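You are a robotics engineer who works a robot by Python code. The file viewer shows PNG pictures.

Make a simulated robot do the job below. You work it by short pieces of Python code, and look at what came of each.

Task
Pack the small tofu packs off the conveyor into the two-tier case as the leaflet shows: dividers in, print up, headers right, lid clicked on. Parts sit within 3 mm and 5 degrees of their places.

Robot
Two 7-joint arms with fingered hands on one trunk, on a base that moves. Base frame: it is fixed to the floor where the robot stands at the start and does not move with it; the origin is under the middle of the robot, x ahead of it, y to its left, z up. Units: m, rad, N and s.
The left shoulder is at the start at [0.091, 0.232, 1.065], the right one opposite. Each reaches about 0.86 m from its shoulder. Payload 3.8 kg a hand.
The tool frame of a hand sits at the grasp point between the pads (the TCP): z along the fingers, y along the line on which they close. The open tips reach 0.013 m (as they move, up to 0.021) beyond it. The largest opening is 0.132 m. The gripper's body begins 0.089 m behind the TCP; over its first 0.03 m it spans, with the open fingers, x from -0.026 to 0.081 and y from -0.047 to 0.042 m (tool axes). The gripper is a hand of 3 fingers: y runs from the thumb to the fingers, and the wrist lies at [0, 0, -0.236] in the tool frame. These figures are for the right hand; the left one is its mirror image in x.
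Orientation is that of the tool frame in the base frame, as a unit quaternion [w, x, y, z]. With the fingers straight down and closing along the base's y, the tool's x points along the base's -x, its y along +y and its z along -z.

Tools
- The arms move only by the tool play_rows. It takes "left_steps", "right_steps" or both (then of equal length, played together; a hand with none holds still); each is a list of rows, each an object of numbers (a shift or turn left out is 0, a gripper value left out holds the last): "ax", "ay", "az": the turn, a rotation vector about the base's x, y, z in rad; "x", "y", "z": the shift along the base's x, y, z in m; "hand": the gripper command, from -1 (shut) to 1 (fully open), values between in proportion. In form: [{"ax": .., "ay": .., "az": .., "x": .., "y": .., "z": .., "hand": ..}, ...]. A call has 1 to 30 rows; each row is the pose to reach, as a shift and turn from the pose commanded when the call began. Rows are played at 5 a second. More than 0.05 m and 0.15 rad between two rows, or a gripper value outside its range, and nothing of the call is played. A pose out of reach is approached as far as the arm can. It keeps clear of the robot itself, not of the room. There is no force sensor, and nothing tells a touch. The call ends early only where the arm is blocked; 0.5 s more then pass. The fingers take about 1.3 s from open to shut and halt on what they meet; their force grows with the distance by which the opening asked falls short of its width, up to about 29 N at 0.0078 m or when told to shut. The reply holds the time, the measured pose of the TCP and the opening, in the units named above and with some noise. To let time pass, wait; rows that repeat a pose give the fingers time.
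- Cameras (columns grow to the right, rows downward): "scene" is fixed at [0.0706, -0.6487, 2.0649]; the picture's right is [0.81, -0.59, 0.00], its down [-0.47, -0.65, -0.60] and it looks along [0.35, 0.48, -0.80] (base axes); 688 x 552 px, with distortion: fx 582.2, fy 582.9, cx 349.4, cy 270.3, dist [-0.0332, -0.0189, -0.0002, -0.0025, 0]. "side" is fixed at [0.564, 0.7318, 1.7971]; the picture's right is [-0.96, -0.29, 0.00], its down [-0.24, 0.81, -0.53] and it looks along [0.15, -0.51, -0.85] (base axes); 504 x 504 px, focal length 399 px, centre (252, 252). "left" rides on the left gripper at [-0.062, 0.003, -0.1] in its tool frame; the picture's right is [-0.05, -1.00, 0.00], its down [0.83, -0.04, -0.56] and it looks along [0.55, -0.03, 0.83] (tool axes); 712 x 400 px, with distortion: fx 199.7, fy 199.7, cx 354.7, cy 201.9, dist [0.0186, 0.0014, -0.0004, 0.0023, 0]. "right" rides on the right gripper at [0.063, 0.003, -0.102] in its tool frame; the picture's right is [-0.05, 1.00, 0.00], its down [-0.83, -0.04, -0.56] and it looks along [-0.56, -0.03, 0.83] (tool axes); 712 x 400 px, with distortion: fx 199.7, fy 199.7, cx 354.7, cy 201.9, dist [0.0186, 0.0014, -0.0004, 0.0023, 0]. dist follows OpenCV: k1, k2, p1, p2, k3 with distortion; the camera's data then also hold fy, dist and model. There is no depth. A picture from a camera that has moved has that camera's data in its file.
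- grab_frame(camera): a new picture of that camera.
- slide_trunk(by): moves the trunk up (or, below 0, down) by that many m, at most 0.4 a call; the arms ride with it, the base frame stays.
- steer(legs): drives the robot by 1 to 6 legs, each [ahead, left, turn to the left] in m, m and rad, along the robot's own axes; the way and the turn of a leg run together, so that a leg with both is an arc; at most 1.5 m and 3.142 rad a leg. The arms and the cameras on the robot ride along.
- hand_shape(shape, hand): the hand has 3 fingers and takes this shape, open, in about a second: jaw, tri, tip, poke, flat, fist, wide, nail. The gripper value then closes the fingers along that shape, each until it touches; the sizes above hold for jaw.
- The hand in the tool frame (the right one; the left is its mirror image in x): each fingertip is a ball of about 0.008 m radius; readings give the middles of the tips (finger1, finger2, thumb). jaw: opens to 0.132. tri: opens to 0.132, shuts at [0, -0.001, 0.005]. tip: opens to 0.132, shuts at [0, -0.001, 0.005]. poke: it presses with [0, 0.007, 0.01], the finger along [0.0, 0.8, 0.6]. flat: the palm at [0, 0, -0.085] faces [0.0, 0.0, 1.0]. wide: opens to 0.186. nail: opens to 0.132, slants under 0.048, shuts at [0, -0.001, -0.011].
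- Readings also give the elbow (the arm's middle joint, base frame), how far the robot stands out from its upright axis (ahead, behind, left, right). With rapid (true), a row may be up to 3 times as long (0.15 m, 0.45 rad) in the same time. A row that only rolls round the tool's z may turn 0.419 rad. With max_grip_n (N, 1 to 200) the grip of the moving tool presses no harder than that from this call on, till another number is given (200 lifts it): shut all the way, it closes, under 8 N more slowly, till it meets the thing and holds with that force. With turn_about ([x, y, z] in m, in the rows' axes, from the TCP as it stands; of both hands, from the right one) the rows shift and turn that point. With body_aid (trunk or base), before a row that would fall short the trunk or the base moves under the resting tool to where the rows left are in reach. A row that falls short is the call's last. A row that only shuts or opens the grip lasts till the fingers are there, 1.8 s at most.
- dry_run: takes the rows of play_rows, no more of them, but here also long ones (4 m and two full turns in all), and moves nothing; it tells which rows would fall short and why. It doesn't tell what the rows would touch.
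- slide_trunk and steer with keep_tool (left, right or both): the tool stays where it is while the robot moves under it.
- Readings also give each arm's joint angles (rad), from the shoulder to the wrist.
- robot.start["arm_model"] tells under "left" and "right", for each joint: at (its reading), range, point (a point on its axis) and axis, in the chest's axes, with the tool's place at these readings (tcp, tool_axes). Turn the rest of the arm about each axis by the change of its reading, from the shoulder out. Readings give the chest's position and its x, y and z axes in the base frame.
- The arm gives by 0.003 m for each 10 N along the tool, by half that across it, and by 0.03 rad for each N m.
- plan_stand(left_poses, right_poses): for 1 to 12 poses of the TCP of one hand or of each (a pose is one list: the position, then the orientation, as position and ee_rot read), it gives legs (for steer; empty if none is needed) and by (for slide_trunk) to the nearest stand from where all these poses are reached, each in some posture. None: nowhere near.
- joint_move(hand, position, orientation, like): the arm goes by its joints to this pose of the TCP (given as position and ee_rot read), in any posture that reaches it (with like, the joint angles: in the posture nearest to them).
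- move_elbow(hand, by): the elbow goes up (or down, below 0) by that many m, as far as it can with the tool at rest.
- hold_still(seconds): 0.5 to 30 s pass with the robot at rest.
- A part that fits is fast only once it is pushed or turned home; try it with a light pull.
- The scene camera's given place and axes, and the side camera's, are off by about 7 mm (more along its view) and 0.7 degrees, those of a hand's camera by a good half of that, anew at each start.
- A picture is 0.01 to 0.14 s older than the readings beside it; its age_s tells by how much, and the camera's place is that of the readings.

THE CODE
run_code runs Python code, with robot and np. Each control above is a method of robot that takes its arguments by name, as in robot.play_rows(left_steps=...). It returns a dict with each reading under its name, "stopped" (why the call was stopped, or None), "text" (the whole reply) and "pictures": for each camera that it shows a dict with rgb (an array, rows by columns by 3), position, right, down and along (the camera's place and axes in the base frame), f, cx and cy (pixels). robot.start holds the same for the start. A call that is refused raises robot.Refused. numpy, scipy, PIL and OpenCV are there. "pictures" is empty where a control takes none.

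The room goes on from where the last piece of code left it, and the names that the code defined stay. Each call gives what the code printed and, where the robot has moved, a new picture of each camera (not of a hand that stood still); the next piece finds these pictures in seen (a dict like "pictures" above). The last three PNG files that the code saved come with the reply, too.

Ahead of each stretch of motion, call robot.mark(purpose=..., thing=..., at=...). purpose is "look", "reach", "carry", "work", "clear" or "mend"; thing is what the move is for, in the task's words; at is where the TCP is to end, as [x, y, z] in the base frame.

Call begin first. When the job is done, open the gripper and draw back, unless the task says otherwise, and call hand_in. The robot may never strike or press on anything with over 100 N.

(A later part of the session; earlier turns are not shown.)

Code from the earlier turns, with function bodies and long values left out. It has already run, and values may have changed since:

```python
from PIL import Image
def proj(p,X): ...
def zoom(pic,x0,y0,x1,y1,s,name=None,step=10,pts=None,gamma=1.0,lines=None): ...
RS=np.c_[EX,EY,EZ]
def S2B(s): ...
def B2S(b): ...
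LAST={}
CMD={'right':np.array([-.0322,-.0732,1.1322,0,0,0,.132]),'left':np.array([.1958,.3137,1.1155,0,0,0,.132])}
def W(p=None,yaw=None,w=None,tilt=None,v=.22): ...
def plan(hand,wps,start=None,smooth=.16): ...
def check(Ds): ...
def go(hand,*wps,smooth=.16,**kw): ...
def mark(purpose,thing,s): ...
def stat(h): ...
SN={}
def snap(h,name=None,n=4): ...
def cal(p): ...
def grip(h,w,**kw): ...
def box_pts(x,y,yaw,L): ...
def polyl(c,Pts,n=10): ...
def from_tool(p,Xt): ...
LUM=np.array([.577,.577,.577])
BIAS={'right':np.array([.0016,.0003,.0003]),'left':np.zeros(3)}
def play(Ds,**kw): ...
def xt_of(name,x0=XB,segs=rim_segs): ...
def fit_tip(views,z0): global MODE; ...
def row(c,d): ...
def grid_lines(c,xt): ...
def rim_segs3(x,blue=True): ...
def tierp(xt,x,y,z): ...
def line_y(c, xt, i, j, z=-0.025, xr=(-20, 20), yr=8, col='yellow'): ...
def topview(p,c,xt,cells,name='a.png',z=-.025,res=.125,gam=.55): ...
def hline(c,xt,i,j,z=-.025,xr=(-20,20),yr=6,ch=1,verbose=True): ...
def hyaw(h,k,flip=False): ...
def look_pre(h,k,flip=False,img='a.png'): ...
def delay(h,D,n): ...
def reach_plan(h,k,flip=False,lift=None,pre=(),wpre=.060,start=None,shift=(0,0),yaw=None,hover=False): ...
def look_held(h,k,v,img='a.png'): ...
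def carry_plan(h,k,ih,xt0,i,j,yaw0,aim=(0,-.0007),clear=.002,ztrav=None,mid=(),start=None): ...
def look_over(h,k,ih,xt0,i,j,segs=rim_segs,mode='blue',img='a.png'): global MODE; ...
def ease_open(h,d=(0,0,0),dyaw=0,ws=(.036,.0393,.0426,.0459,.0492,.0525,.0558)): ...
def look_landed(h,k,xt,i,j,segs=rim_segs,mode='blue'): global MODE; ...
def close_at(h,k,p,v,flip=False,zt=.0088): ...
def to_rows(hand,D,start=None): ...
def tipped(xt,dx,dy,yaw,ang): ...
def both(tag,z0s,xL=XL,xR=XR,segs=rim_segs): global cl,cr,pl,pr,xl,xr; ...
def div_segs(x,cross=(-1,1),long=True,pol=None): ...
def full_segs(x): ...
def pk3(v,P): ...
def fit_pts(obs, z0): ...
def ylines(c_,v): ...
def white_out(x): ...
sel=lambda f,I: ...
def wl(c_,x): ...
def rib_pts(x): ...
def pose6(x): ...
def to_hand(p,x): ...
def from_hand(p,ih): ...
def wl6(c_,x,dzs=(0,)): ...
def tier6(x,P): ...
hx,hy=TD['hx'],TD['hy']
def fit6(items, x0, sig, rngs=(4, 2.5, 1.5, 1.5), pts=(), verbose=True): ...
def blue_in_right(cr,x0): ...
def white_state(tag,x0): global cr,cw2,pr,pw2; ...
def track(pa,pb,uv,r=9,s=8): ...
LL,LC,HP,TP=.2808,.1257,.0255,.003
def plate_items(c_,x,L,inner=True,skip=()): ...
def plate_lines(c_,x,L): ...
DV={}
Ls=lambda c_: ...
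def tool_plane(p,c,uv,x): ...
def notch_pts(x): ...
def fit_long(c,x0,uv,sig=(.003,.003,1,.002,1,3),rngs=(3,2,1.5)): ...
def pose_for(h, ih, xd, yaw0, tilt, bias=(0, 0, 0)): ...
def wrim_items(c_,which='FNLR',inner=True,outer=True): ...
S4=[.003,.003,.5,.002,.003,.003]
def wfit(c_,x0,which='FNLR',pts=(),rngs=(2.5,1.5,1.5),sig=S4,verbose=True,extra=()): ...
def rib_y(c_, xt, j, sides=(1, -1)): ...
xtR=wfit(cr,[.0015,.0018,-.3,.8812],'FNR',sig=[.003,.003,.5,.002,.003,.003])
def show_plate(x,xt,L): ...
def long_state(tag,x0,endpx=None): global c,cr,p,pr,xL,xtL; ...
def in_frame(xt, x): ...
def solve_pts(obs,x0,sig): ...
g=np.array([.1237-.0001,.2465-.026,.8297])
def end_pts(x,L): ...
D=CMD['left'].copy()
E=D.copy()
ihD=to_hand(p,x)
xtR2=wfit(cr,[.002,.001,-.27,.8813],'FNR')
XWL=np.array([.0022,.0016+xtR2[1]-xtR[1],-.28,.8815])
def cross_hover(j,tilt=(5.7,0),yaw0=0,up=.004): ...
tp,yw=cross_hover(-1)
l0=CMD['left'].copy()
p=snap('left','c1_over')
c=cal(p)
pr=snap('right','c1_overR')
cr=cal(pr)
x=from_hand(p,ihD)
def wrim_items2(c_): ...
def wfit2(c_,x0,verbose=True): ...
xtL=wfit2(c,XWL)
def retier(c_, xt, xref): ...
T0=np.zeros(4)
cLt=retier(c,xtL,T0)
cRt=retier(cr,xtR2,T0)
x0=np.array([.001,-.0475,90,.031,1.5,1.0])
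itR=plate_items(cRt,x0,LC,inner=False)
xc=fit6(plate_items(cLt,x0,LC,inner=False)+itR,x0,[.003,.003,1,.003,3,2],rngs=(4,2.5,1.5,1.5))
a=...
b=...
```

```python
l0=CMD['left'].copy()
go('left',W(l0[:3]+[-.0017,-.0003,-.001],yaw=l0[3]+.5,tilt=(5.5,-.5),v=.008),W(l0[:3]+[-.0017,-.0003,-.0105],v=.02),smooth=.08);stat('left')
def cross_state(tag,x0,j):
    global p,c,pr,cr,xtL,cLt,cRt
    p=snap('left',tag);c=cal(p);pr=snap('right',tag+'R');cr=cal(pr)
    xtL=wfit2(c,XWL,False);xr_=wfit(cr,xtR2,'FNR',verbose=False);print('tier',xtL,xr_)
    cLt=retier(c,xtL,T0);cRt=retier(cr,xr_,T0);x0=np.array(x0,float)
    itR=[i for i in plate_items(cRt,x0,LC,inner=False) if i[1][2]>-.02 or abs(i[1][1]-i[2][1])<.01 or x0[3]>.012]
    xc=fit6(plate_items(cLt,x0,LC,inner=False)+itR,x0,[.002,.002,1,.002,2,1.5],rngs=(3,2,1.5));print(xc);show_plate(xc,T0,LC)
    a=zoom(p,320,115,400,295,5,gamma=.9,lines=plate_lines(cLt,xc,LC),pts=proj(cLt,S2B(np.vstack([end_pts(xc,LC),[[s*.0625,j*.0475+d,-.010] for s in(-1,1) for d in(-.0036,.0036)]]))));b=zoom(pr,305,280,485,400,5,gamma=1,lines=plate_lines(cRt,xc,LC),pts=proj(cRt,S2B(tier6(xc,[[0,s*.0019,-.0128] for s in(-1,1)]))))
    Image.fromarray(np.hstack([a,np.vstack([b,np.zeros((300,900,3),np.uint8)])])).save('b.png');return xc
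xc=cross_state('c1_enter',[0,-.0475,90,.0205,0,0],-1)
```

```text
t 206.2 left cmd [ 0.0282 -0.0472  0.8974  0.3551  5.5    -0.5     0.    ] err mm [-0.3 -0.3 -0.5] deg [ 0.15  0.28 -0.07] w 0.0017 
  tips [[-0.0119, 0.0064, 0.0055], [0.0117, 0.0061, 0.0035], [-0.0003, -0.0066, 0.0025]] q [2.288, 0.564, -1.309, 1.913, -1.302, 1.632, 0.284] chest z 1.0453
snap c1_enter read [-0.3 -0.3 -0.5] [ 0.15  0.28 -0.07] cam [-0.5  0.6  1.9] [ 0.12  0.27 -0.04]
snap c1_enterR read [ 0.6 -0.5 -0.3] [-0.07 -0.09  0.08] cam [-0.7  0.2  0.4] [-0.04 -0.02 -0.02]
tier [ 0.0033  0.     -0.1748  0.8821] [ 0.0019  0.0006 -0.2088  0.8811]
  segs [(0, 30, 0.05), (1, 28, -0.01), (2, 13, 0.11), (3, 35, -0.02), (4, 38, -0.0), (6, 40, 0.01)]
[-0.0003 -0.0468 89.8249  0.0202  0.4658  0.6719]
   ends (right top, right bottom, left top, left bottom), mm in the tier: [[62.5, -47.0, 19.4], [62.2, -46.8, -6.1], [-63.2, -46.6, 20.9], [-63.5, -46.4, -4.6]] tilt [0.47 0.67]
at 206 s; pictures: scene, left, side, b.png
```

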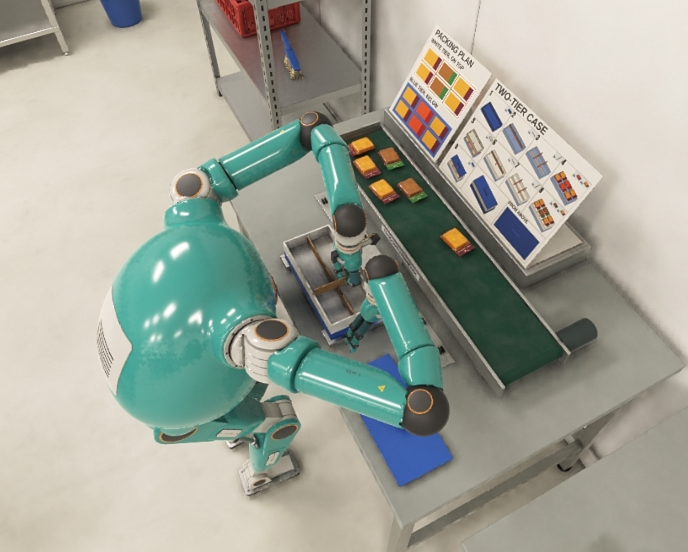

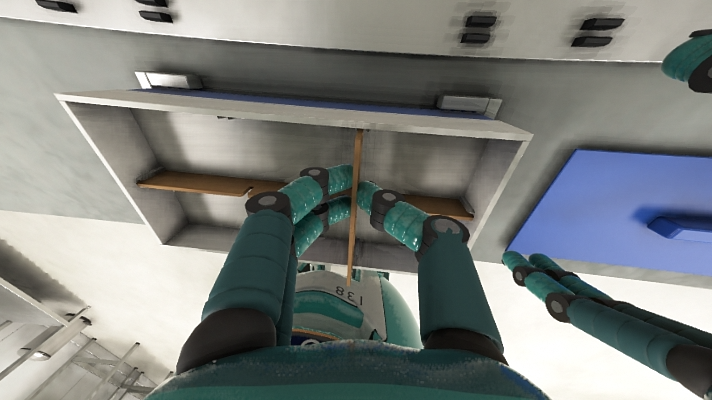

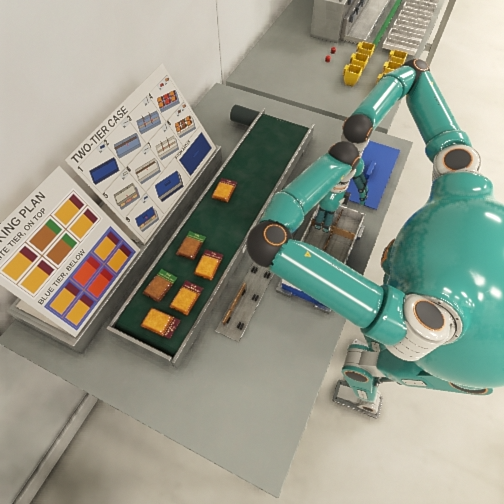

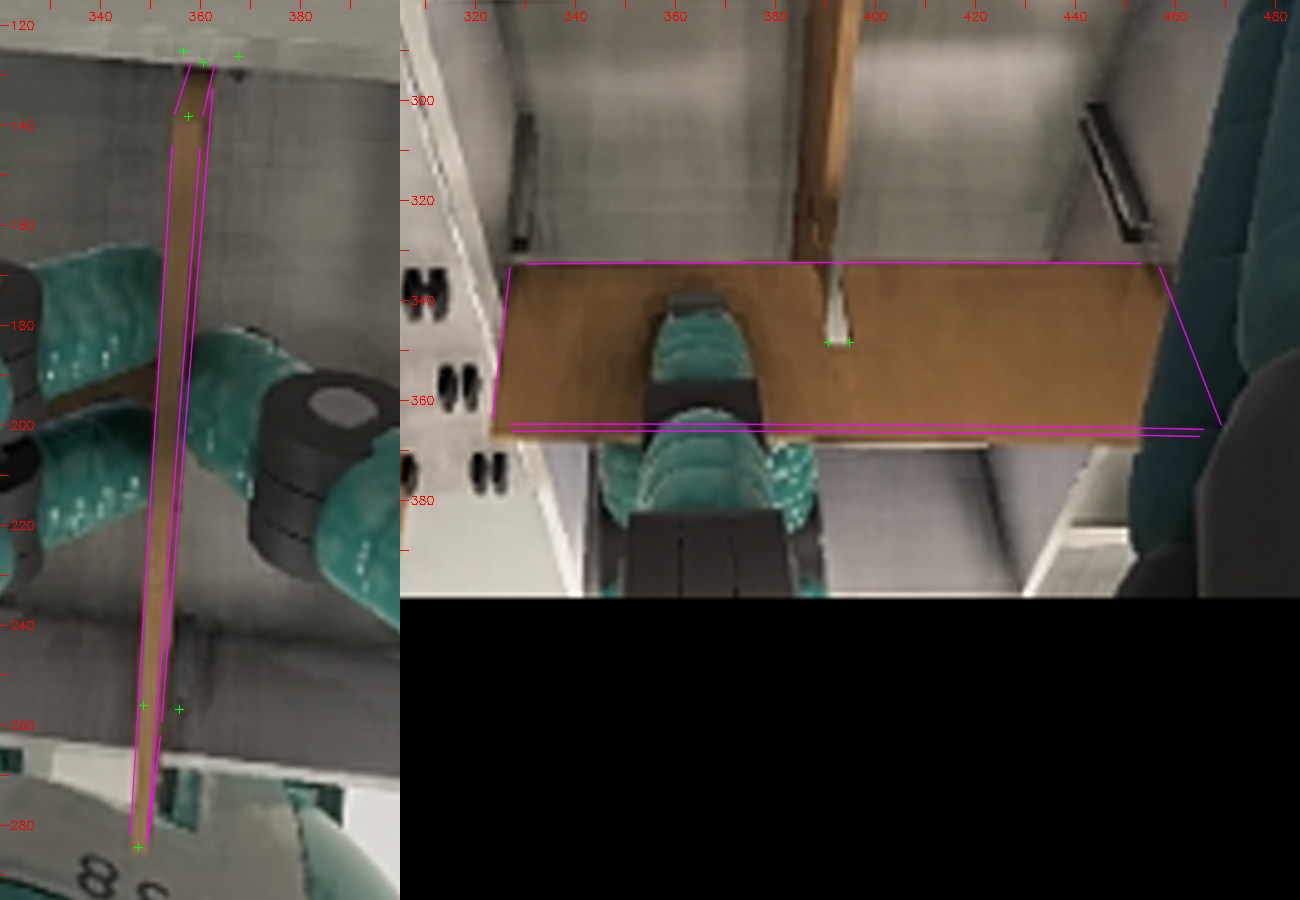

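```python
import inspect
names='plan check play go grip row mark stat note thumb_at tierp pose_for cross_hover reach_plan look_pre close_at look_held carry_plan look_over ease_open look_landed topview fit_pack cell_err cell_xy held_v inhand pack_lines grab snap cal zoom proj ray fit_edges rim_segs white_out div_segs full_segs grid_lines rel pose6 tier6 to_hand from_hand fit6 wrim_items wfit wfit2 retier plate_items plate_lines end_pts show_plate cross_state wl6 blue_in_right track in_tier from_tool adjc S2B B2S'.split()
print(xc, T0, XWL, ihD, BIAS, DV)
xc=cross_state('wc1_again',xc,-1)
Image.fromarray(p['rgb']).resize((1424,800),Image.BICUBIC).save('a.png')
stat('left')
```

```text
[-0.0003 -0.0468 89.8249  0.0202  0.4658  0.6719] [0. 0. 0. 0.] [ 0.0022 -0.0003 -0.28    0.8815] (array([ 0.0276, -0.0003, -0.0032]), array([[-0.0024,  1.    , -0.0008],
       [ 0.999 ,  0.0024,  0.0456],
       [ 0.0456, -0.0007, -0.999 ]])) {'right': array([0.0016, 0.0003, 0.0003]), 'left': array([0., 0., 0.])} {'long': array([ 0.1492,  0.1642, -0.1602,  0.831 , -0.0001,  0.0119]), 'near': array([ 0.1237,  0.248 , -0.3152,  0.831 ,  0.    , -1.7514]), 'far': array([ 0.164 ,  0.2457, -0.4012,  0.831 , -0.0003, -0.0157])}
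snap wc1_again read [-0.3 -0.3 -0.5] [ 0.15  0.28 -0.07] cam [-0.5  0.6  1.9] [ 0.12  0.27 -0.04]
snap wc1_againR read [ 0.6 -0.5 -0.3] [-0.07 -0.09  0.08] cam [-0.7  0.2  0.4] [-0.04 -0.02 -0.02]
tier [ 0.0033  0.     -0.1731  0.8821] [ 0.0019  0.0006 -0.1958  0.8811]
  segs [(0, 30, -0.01), (1, 28, -0.04), (2, 11, 0.19), (3, 34, -0.0), (4, 38, -0.0), (6, 40, 0.01)]
[-0.0004 -0.0468 89.8111  0.0202  0.4739  0.6556]
   ends (right top, right bottom, left top, left bottom), mm in the tier: [[62.5, -47.0, 19.5], [62.2, -46.8, -6.0], [-63.2, -46.6, 20.9], [-63.5, -46.4, -4.6]] tilt [0.47 0.66]
t 206.2 left cmd [ 0.0282 -0.0472  0.8974  0.3551  5.5    -0.5     0.    ] err mm [-0.3 -0.3 -0.5] deg [ 0.15  0.28 -0.07] w 0.0017 
  tips [[-0.0119, 0.0064, 0.0055], [0.0117, 0.0061, 0.0035], [-0.0003, -0.0066, 0.0025]] q [2.288, 0.564, -1.309, 1.913, -1.302, 1.632, 0.284] chest z 1.0453
at 206 s; pictures: b.png, a.png
```

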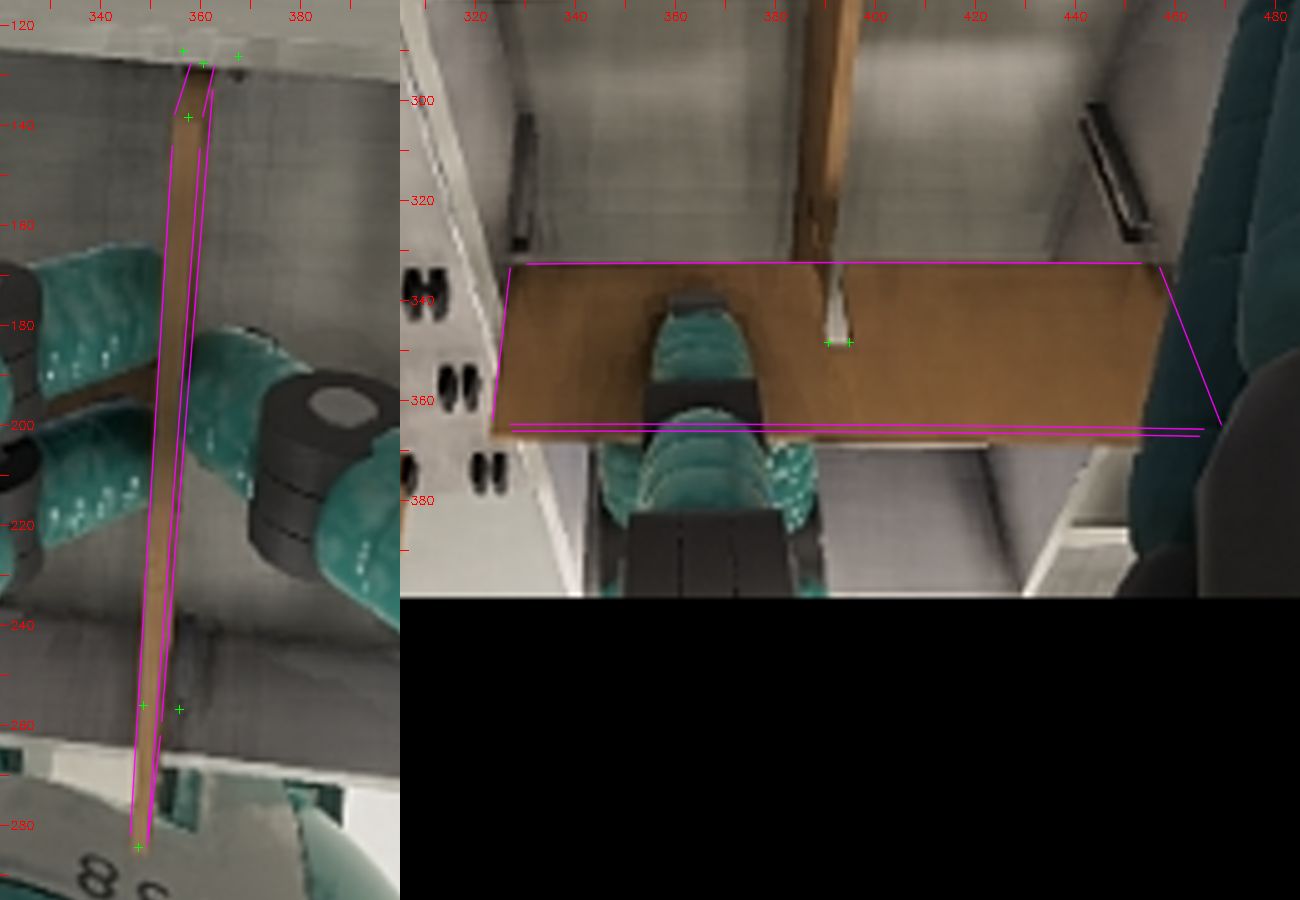

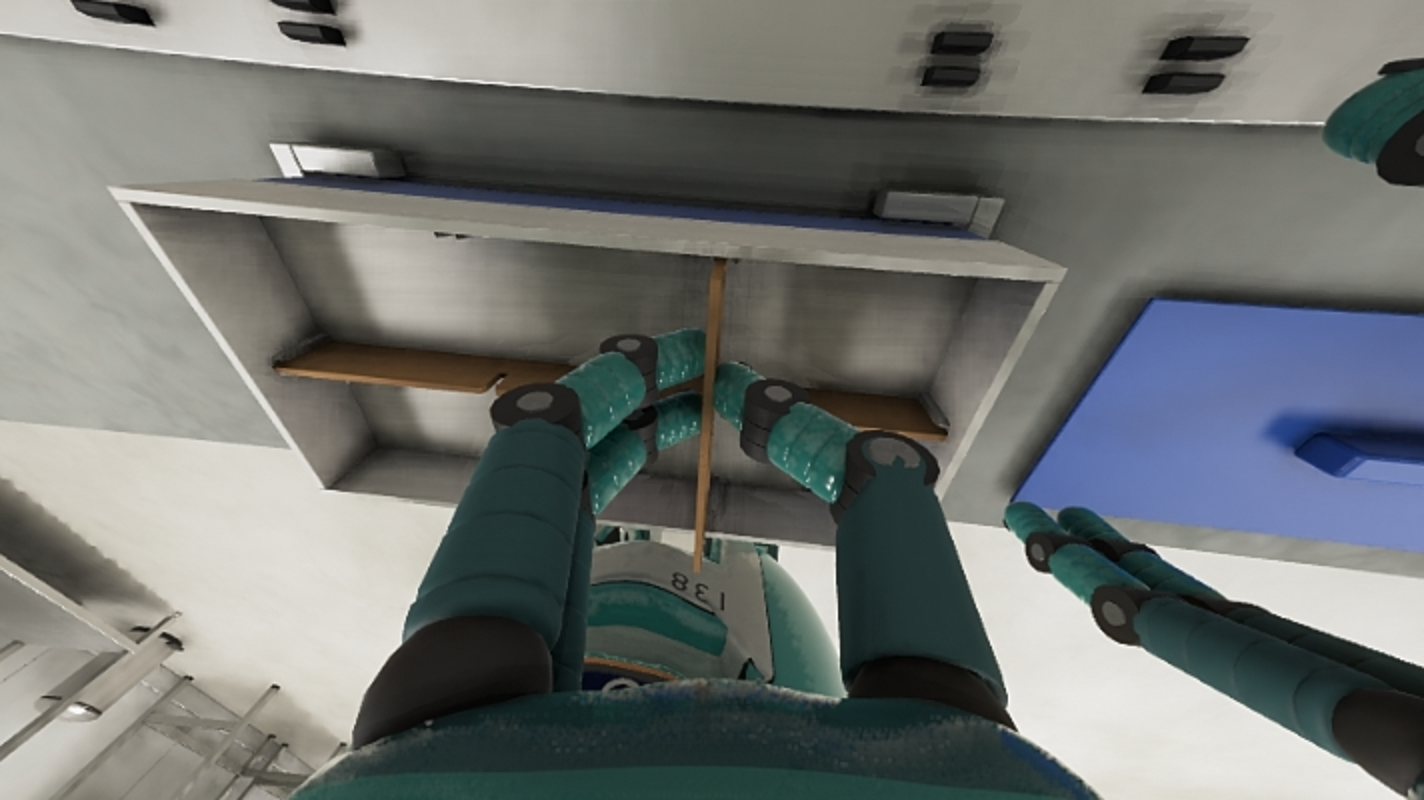

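```python
c0=CMD['left'].copy()
mark('carry','cross divider',c0[:3]+[.0003,-.0007,-.0295])
play({'left':np.array([row(c0,d) for d in([.3,-.7,-1],[.3,-.7,-3.5],[.3,-.7,-6],[.3,-.7,-8.5],[.3,-.7,-11])])})
x1=xc.copy();x1[:2]+=[.0003,-.0007];x1[3]-=.011
xc=cross_state('wc1_mid',x1,-1);stat('left')
```

```text
snap wc1_mid read [ 0.1  0.2 -1.5] [ 0.04  0.27 -0.07] cam [-0.5 -0.4 -0.9] [ 0.14  0.3  -0.02]
snap wc1_midR read [ 0.7 -0.6 -0.3] [-0.07 -0.09  0.08] cam [-0.6  0.1  0.3] [-0.03 -0.01 -0.01]
tier [ 0.0032 -0.0005 -0.2035  0.8802] [ 0.0021  0.0004 -0.1951  0.8812]
  segs [(0, 30, 0.0), (1, 27, 0.01), (2, 24, -0.09), (3, 17, -0.09), (4, 24, -0.0), (5, 21, 0.0), (6, 15, 0.45)]
[ 0.0003 -0.0474 89.8056  0.0106  1.2405  0.4588]
   ends (right top, right bottom, left top, left bottom), mm in the tier: [[63.1, -47.6, 10.1], [62.9, -47.0, -15.4], [-62.6, -47.2, 11.1], [-62.8, -46.6, -14.4]] tilt [1.24 0.46]
t 207.5 left cmd [ 0.0285 -0.0479  0.8864  0.3551  5.5    -0.5     0.    ] err mm [ 0.1  0.2 -1.5] deg [ 0.04  0.27 -0.07] w 0.0017 
  tips [[-0.0119, 0.0064, 0.0055], [0.0117, 0.0061, 0.0035], [-0.0003, -0.0066, 0.0025]] q [2.271, 0.557, -1.325, 1.918, -1.326, 1.618, 0.29] chest z 1.0453
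at 208 s; pictures: scene, left, side, b.png
```

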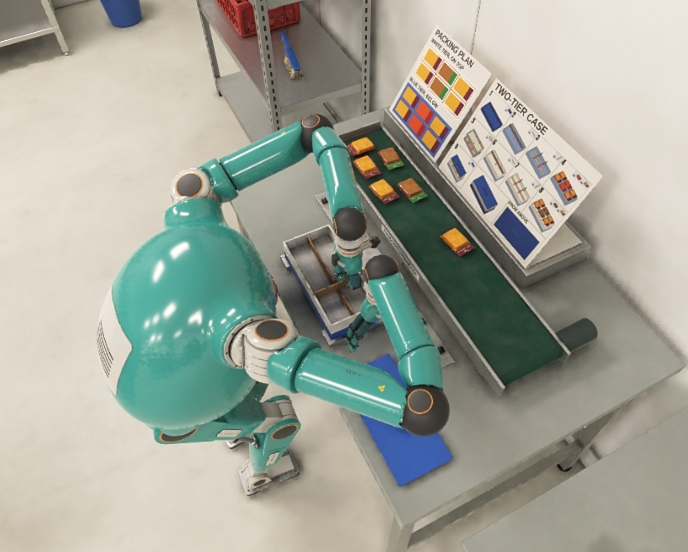

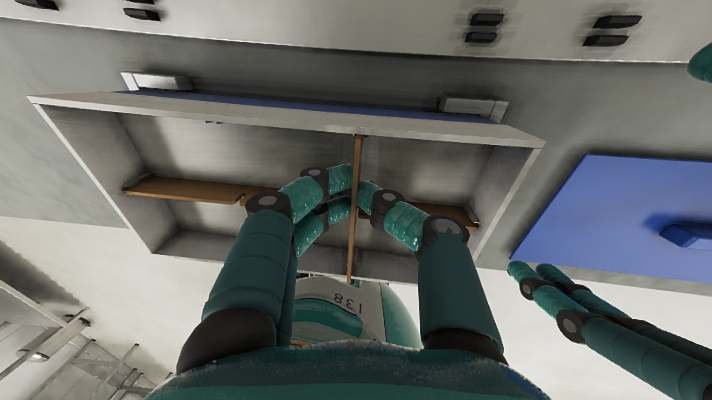

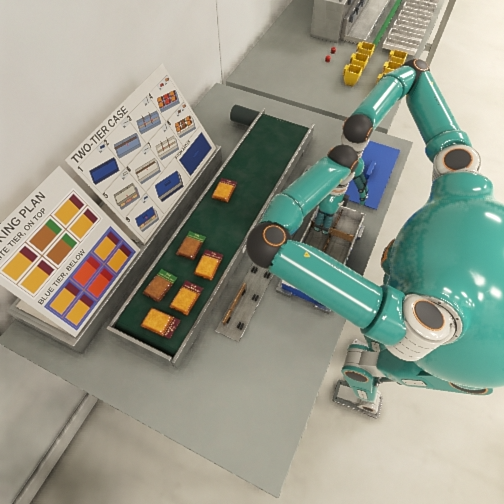

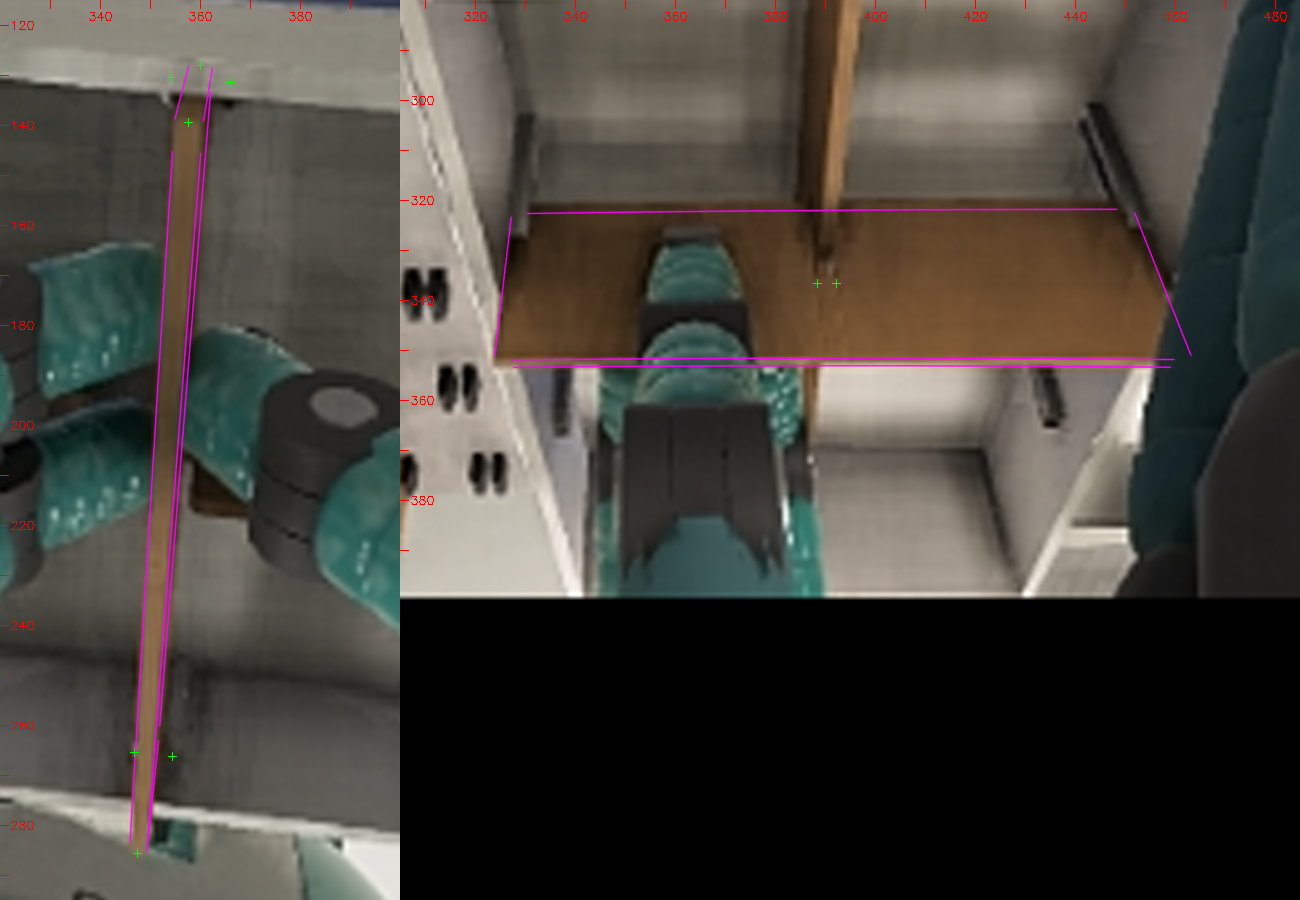

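```python
c0=CMD['left'].copy()
play({'left':np.array([row(c0,[0,0,-d]) for d in(3,7,11,14.5,17,18.5,19.2)])})
x1=xc.copy();x1[3]=-.0083;x1[4:]=0
xc=cross_state('wc1_down',x1,-1);stat('left')
```

```text
snap wc1_down read [-0.4 -0.3  1.2] [ 0.04  0.27 -0.07] cam [-1.6  0.9  3.4] [ 0.04  0.38 -0.06]
snap wc1_downR read [ 0.5 -0.5 -0.1] [-0.15 -0.17  0.08] cam [-0.8  0.2  0.5] [-0.03 -0.03 -0.01]
tier [ 0.0027  0.0007 -0.2087  0.8817] [ 0.0019  0.0004 -0.1947  0.8812]
  segs [(0, 27, 0.11), (1, 27, 0.1), (2, 40, -0.09), (4, 25, -0.01), (6, 39, -0.0)]
[ 0.0031 -0.0482 89.9968 -0.0067  1.7261 -0.0955]
   ends (right top, right bottom, left top, left bottom), mm in the tier: [[65.9, -48.2, -6.6], [65.9, -47.4, -32.1], [-59.8, -48.2, -6.8], [-59.8, -47.4, -32.3]] tilt [ 1.73 -0.1 ]
t 209.0 left cmd [ 0.0285 -0.0479  0.8672  0.3551  5.5    -0.5     0.    ] err mm [-0.4 -0.3  1.2] deg [ 0.04  0.27 -0.07] w 0.0013 
  tips [[-0.0119, 0.0064, 0.0055], [0.0117, 0.0061, 0.0035], [-0.0003, -0.0066, 0.0025]] q [2.244, 0.546, -1.347, 1.927, -1.363, 1.597, 0.298] chest z 1.0454
at 209 s; pictures: scene, left, side, b.png
```

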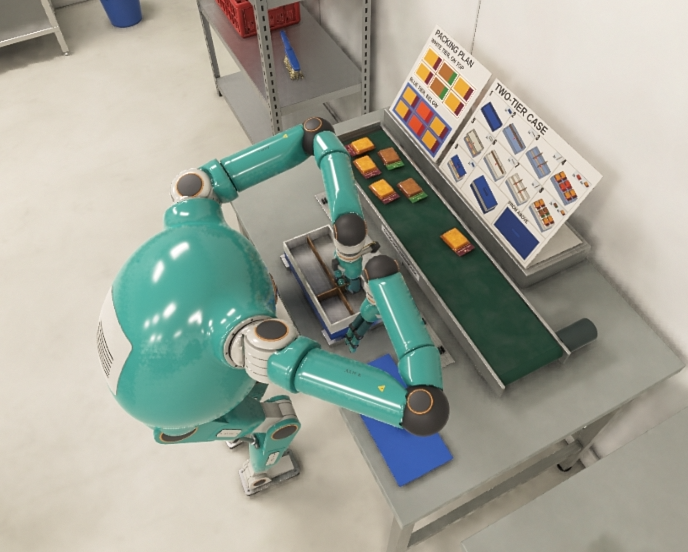

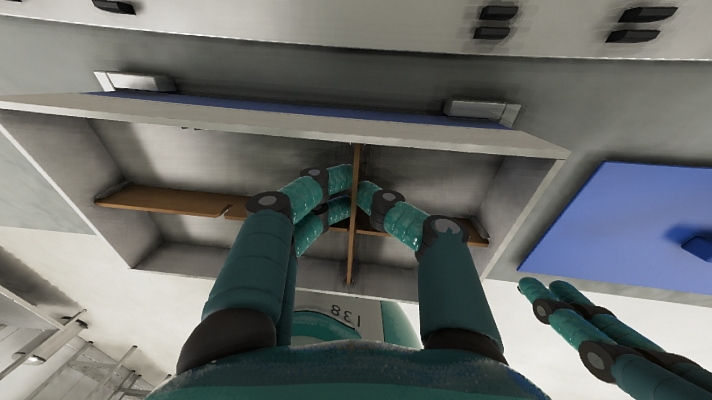

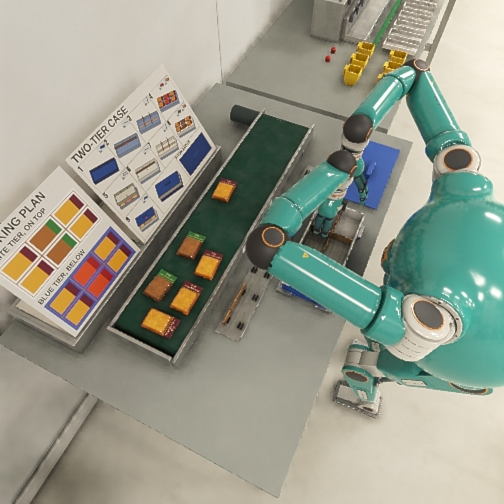

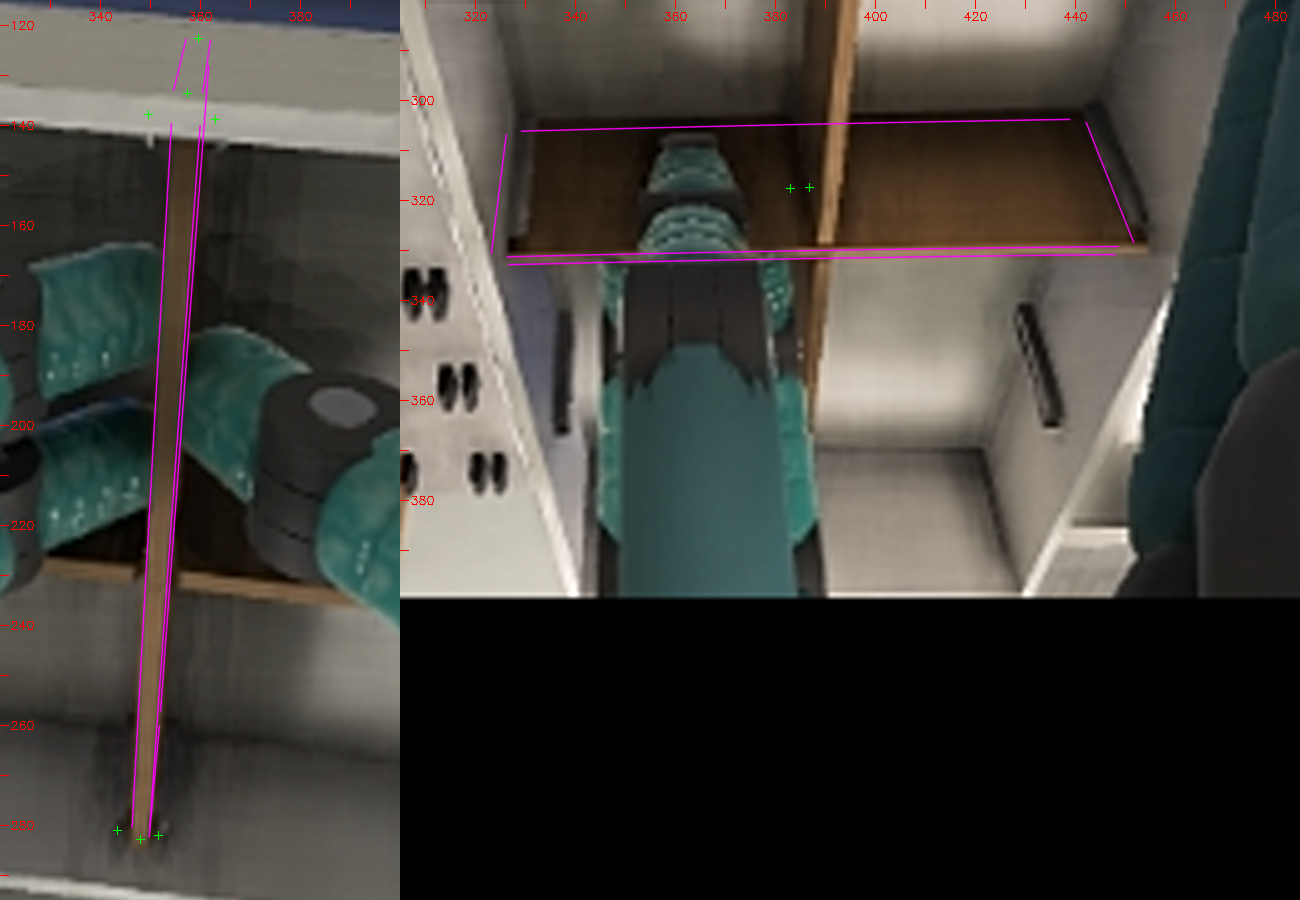

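```python
mark('clear','cross divider',CMD['left'][:3]+[0,0,.04])
grip('left',.018);stat('left')
for k in list(SN)[-32:]: print(k,SN[k]['cmd'].round(4))
pr=snap('right','wc1_freeR');cr=cal(pr);xr_=wfit(cr,xtR2,'FNR',verbose=False)
zoom(pr,305,270,485,380,6,'b.png',gamma=.8,lines=sum([polyl(cr,list(box_pts(xr_[0],xr_[1],xr_[2],[[-.063,-.0475+s,xr_[3]-.0083],[.063,-.0475+s,xr_[3]-.0083]])),30) for s in(-.0015,.0015)],[]))
```

```text
t 210.2 left cmd [ 0.0285 -0.0479  0.8672  0.3551  5.5    -0.5     0.018 ] err mm [ 0.1 -1.   0.1] deg [ 0.04  0.27 -0.07] w 0.0178 
  tips [[-0.0122, 0.0175, 0.0047], [0.0123, 0.0152, 0.0052], [-0.0004, -0.0171, 0.0037]] q [2.243, 0.546, -1.349, 1.927, -1.365, 1.595, 0.298] chest z 1.0453
white_over [  0.0038   0.002    0.8828 -90.4053   0.       0.       0.118 ]
white_overR [ 0.03  -0.205  0.872 90.     0.     0.     0.132]
white_lev [  0.0026   0.0028   0.8808 -90.4053  -2.       1.       0.118 ]
whiteR_lev [ 0.03  -0.205  0.872 90.     0.     0.     0.132]
white_down [  0.003    0.0028   0.871  -90.4053  -2.       1.       0.118 ]
whiteR_down [ 0.03  -0.205  0.872 90.     0.     0.     0.132]
whiteR_press [ 0.03  -0.205  0.872 90.     0.     0.     0.132]
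white_press [  0.003    0.0028   0.8665 -90.4053  -2.       1.       0.118 ]
whiteR_free [ 0.03  -0.205  0.872 90.     0.     0.     0.132]
long_pre [  0.149    0.1555   0.827  -90.15     0.      -5.7      0.016 ]
long_held [  0.149    0.1555   0.827  -90.15     0.      -5.7      0.    ]
long_over [  0.0017  -0.0062   0.906  -89.2309   0.      -5.7      0.    ]
long_overR [ 0.03  -0.205  0.872 90.     0.     0.     0.132]
long_enter [  0.0024  -0.0062   0.895  -89.1609   0.      -5.7      0.    ]
longR_enter [ 0.03  -0.205  0.872 90.     0.     0.     0.132]
long_sh [  0.0024  -0.0089   0.8953 -89.1609   0.      -5.7      0.    ]
longR_sh [ 0.03  -0.205  0.872 90.     0.     0.     0.132]
long_down [  0.0024  -0.0086   0.8675 -89.1609  -0.8     -5.7      0.    ]
longR_down [ 0.03  -0.205  0.872 90.     0.     0.     0.132]
c1_pre [  0.1236   0.2205   0.8297 -90.3      0.      -5.7      0.018 ]
c1_held [  0.124    0.2205   0.8287 -90.3      0.      -5.7      0.    ]
white_R2 [ 0.03  -0.205  0.872 90.     0.     0.     0.132]
c1_over [ 0.0299 -0.0469  0.9079 -0.1449  5.7     0.      0.    ]
c1_overR [ 0.03  -0.205  0.872 90.     0.     0.     0.132]
c1_enter [ 0.0282 -0.0472  0.8974  0.3551  5.5    -0.5     0.    ]
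c1_enterR [ 0.03  -0.205  0.872 90.     0.     0.     0.132]
wc1_again [ 0.0282 -0.0472  0.8974  0.3551  5.5    -0.5     0.    ]
wc1_againR [ 0.03  -0.205  0.872 90.     0.     0.     0.132]
wc1_mid [ 0.0285 -0.0479  0.8864  0.3551  5.5    -0.5     0.    ]
wc1_midR [ 0.03  -0.205  0.872 90.     0.     0.     0.132]
wc1_down [ 0.0285 -0.0479  0.8672  0.3551  5.5    -0.5     0.    ]
wc1_downR [ 0.03  -0.205  0.872 90.     0.     0.     0.132]
snap wc1_freeR read [ 0.6 -0.6 -0.2] [-0.07 -0.09  0.08] cam [-0.7  0.1  0.4] [-0.03 -0.02 -0.01]
at 210 s; pictures: scene, left, side, b.png
```

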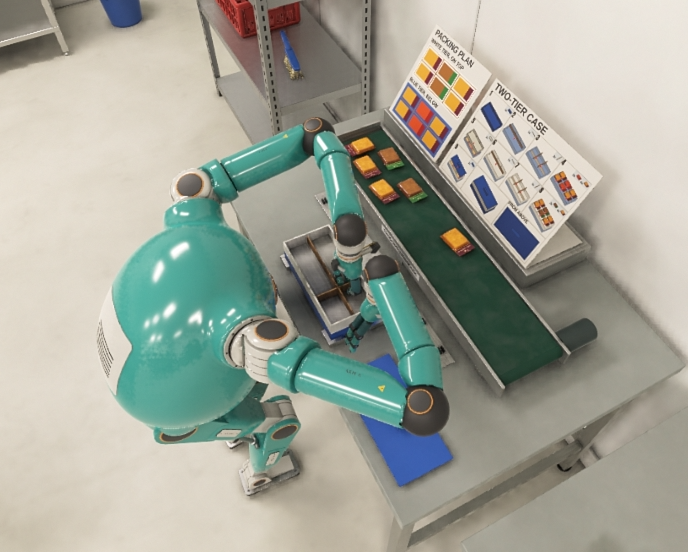

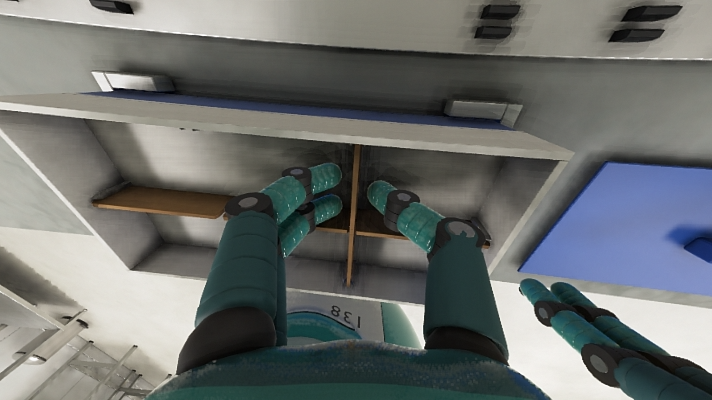

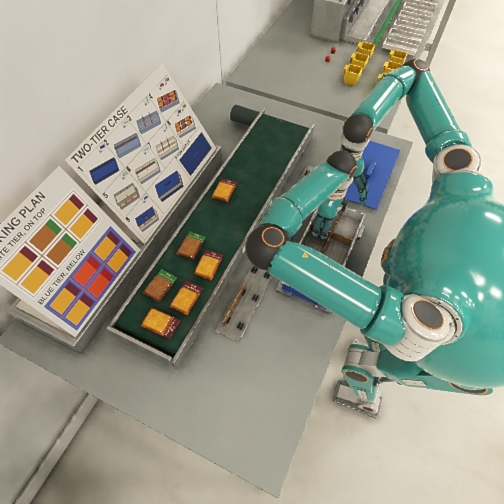

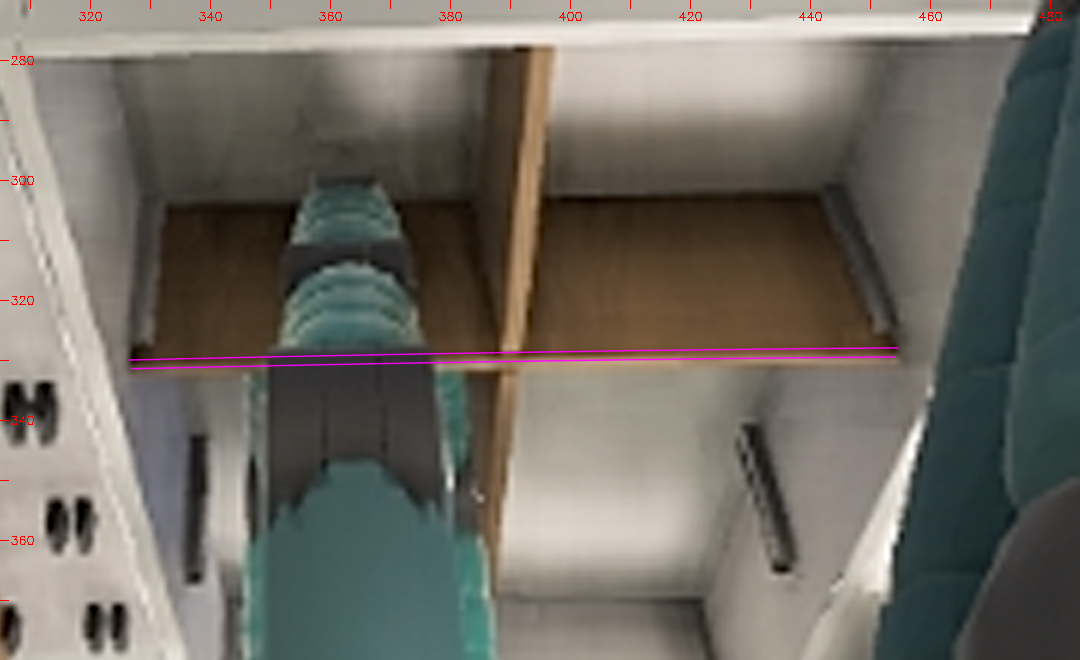

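```python
c0=CMD['left'].copy();g=np.array([.1639,.2190,.8290])
mark('reach','cross divider',g)
D=plan('left',[W([c0[0],c0[1]-.0005,.905],v=.09),W([.06,.02,.925],yaw=-22,tilt=(4,-2)),W([.158,.21,.905],yaw=-90.4,tilt=(0,-8)),W([.1625,.219,.875],v=.15),W([.1639,.219,.85],v=.1),W(g,v=.05)])
print(len(D));check({'left':D});play({'left':D});stat('left')
p=snap('left','c2_pre');c=cal(p)
x=fit6(plate_items(c,DV['far'],LC,inner=False,skip=('bottom',)),DV['far'],[.003,.003,1,.001,.3,1.5],rngs=(4,2.5,1.5));print(x,to_hand(p,x)[0]*1000)
zoom(p,250,60,480,330,4,'a.png',gamma=.85,lines=plate_lines(c,x,LC));
```

```text
21
t 214.8 left cmd [  0.1639   0.219    0.829  -90.4      0.      -8.       0.018 ] err mm [-1.1  0.4  0.3] deg [ 0.12 -0.12 -0.02] w 0.0173 
  tips [[-0.0122, 0.0175, 0.0047], [0.0115, 0.017, 0.0053], [0.0002, -0.0184, 0.0036]] q [1.773, 1.356, -1.169, 2.084, -1.641, 1.475, -1.991] chest z 1.0497
snap c2_pre read [-1.1  0.4  0.3] [ 0.12 -0.12 -0.02] cam [-0.5  1.3  1.1] [ 0.3  -0.09  0.1 ]
  segs [(0, 40, 0.0), (1, 40, 0.09), (2, 40, 0.01)]
[ 0.1636  0.2457 -0.3559  0.8304  0.1202 -0.6918] [25.8246  0.4305 -0.5102]
at 215 s; pictures: scene, left, side, a.png
```

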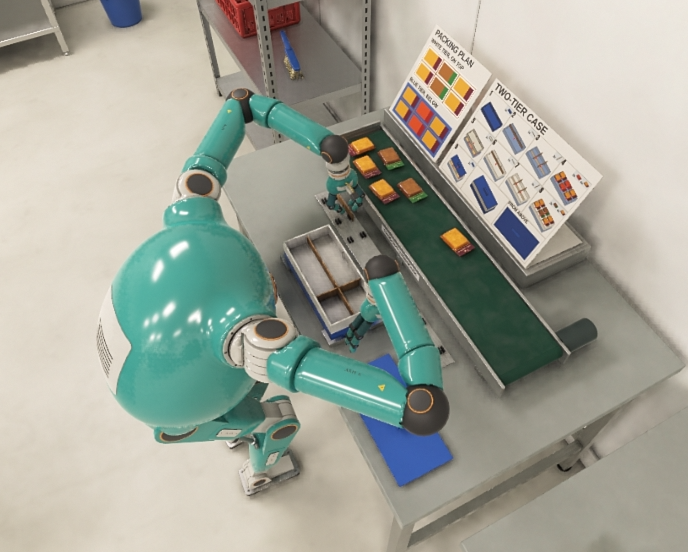

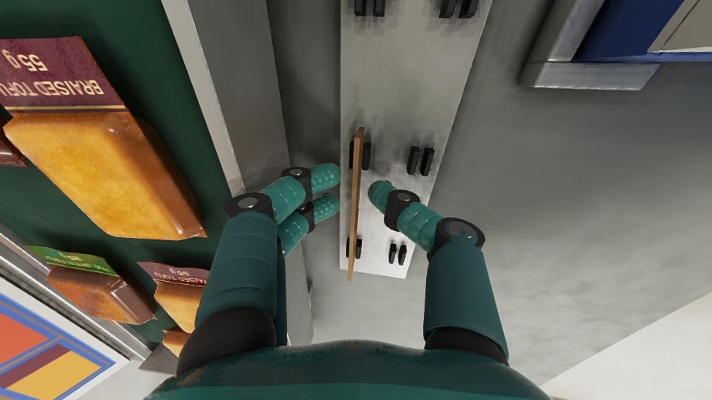

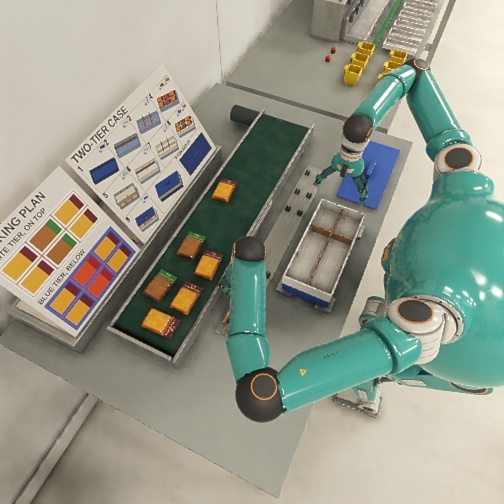

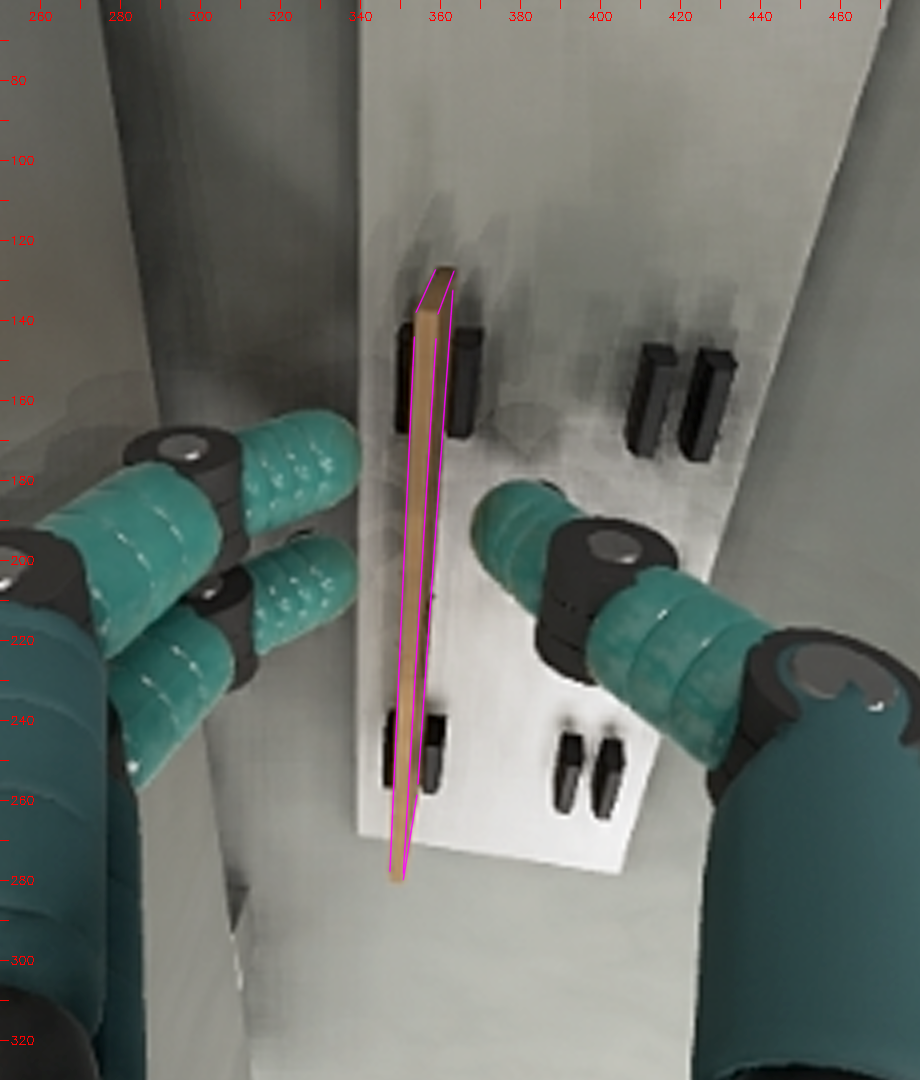

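```python
c0=row(CMD['left'],[.5,0,-1.5]);E=c0.copy();E[6]=0
play({'left':np.array([c0,E])});stat('left')
p=snap('left','c2_held');c=cal(p)
x=fit6(plate_items(c,x,LC,inner=False,skip=('bottom',)),x,[.003,.003,1,.001,.5,2.5],rngs=(4,2.5,1.5));print(x,to_hand(p,x))
zoom(p,300,100,420,310,5,'a.png',gamma=.85,lines=plate_lines(c,x,LC),pts=proj(c,S2B(end_pts(x,LC))));
```

```text
t 216.4 left cmd [  0.1644   0.219    0.8275 -90.4      0.      -8.       0.    ] err mm [-0.1 -0.7 -0.2] deg [ 0.11 -0.12  0.14] w 0.0001 
  tips [[-0.0116, 0.0079, 0.004], [0.0122, 0.0063, 0.0054], [-0.0007, -0.0073, 0.0029]] q [1.772, 1.354, -1.171, 2.082, -1.642, 1.473, -1.991] chest z 1.0497
snap c2_held read [-0.1 -0.7 -0.2] [ 0.11 -0.12  0.14] cam [-0.7  0.9  0.8] [ 0.26 -0.12  0.14]
  segs [(0, 26, -0.01), (1, 40, 0.01), (2, 40, -0.07)]
[ 0.1649  0.2466 -0.0376  0.8294  0.3015 -1.1074] (array([ 0.0275,  0.001 , -0.0013]), array([[ 0.0039,  1.    , -0.0011],
       [ 0.9925, -0.0037,  0.1221],
       [ 0.1221, -0.0016, -0.9925]]))
at 216 s; pictures: scene, left, side, a.png
```

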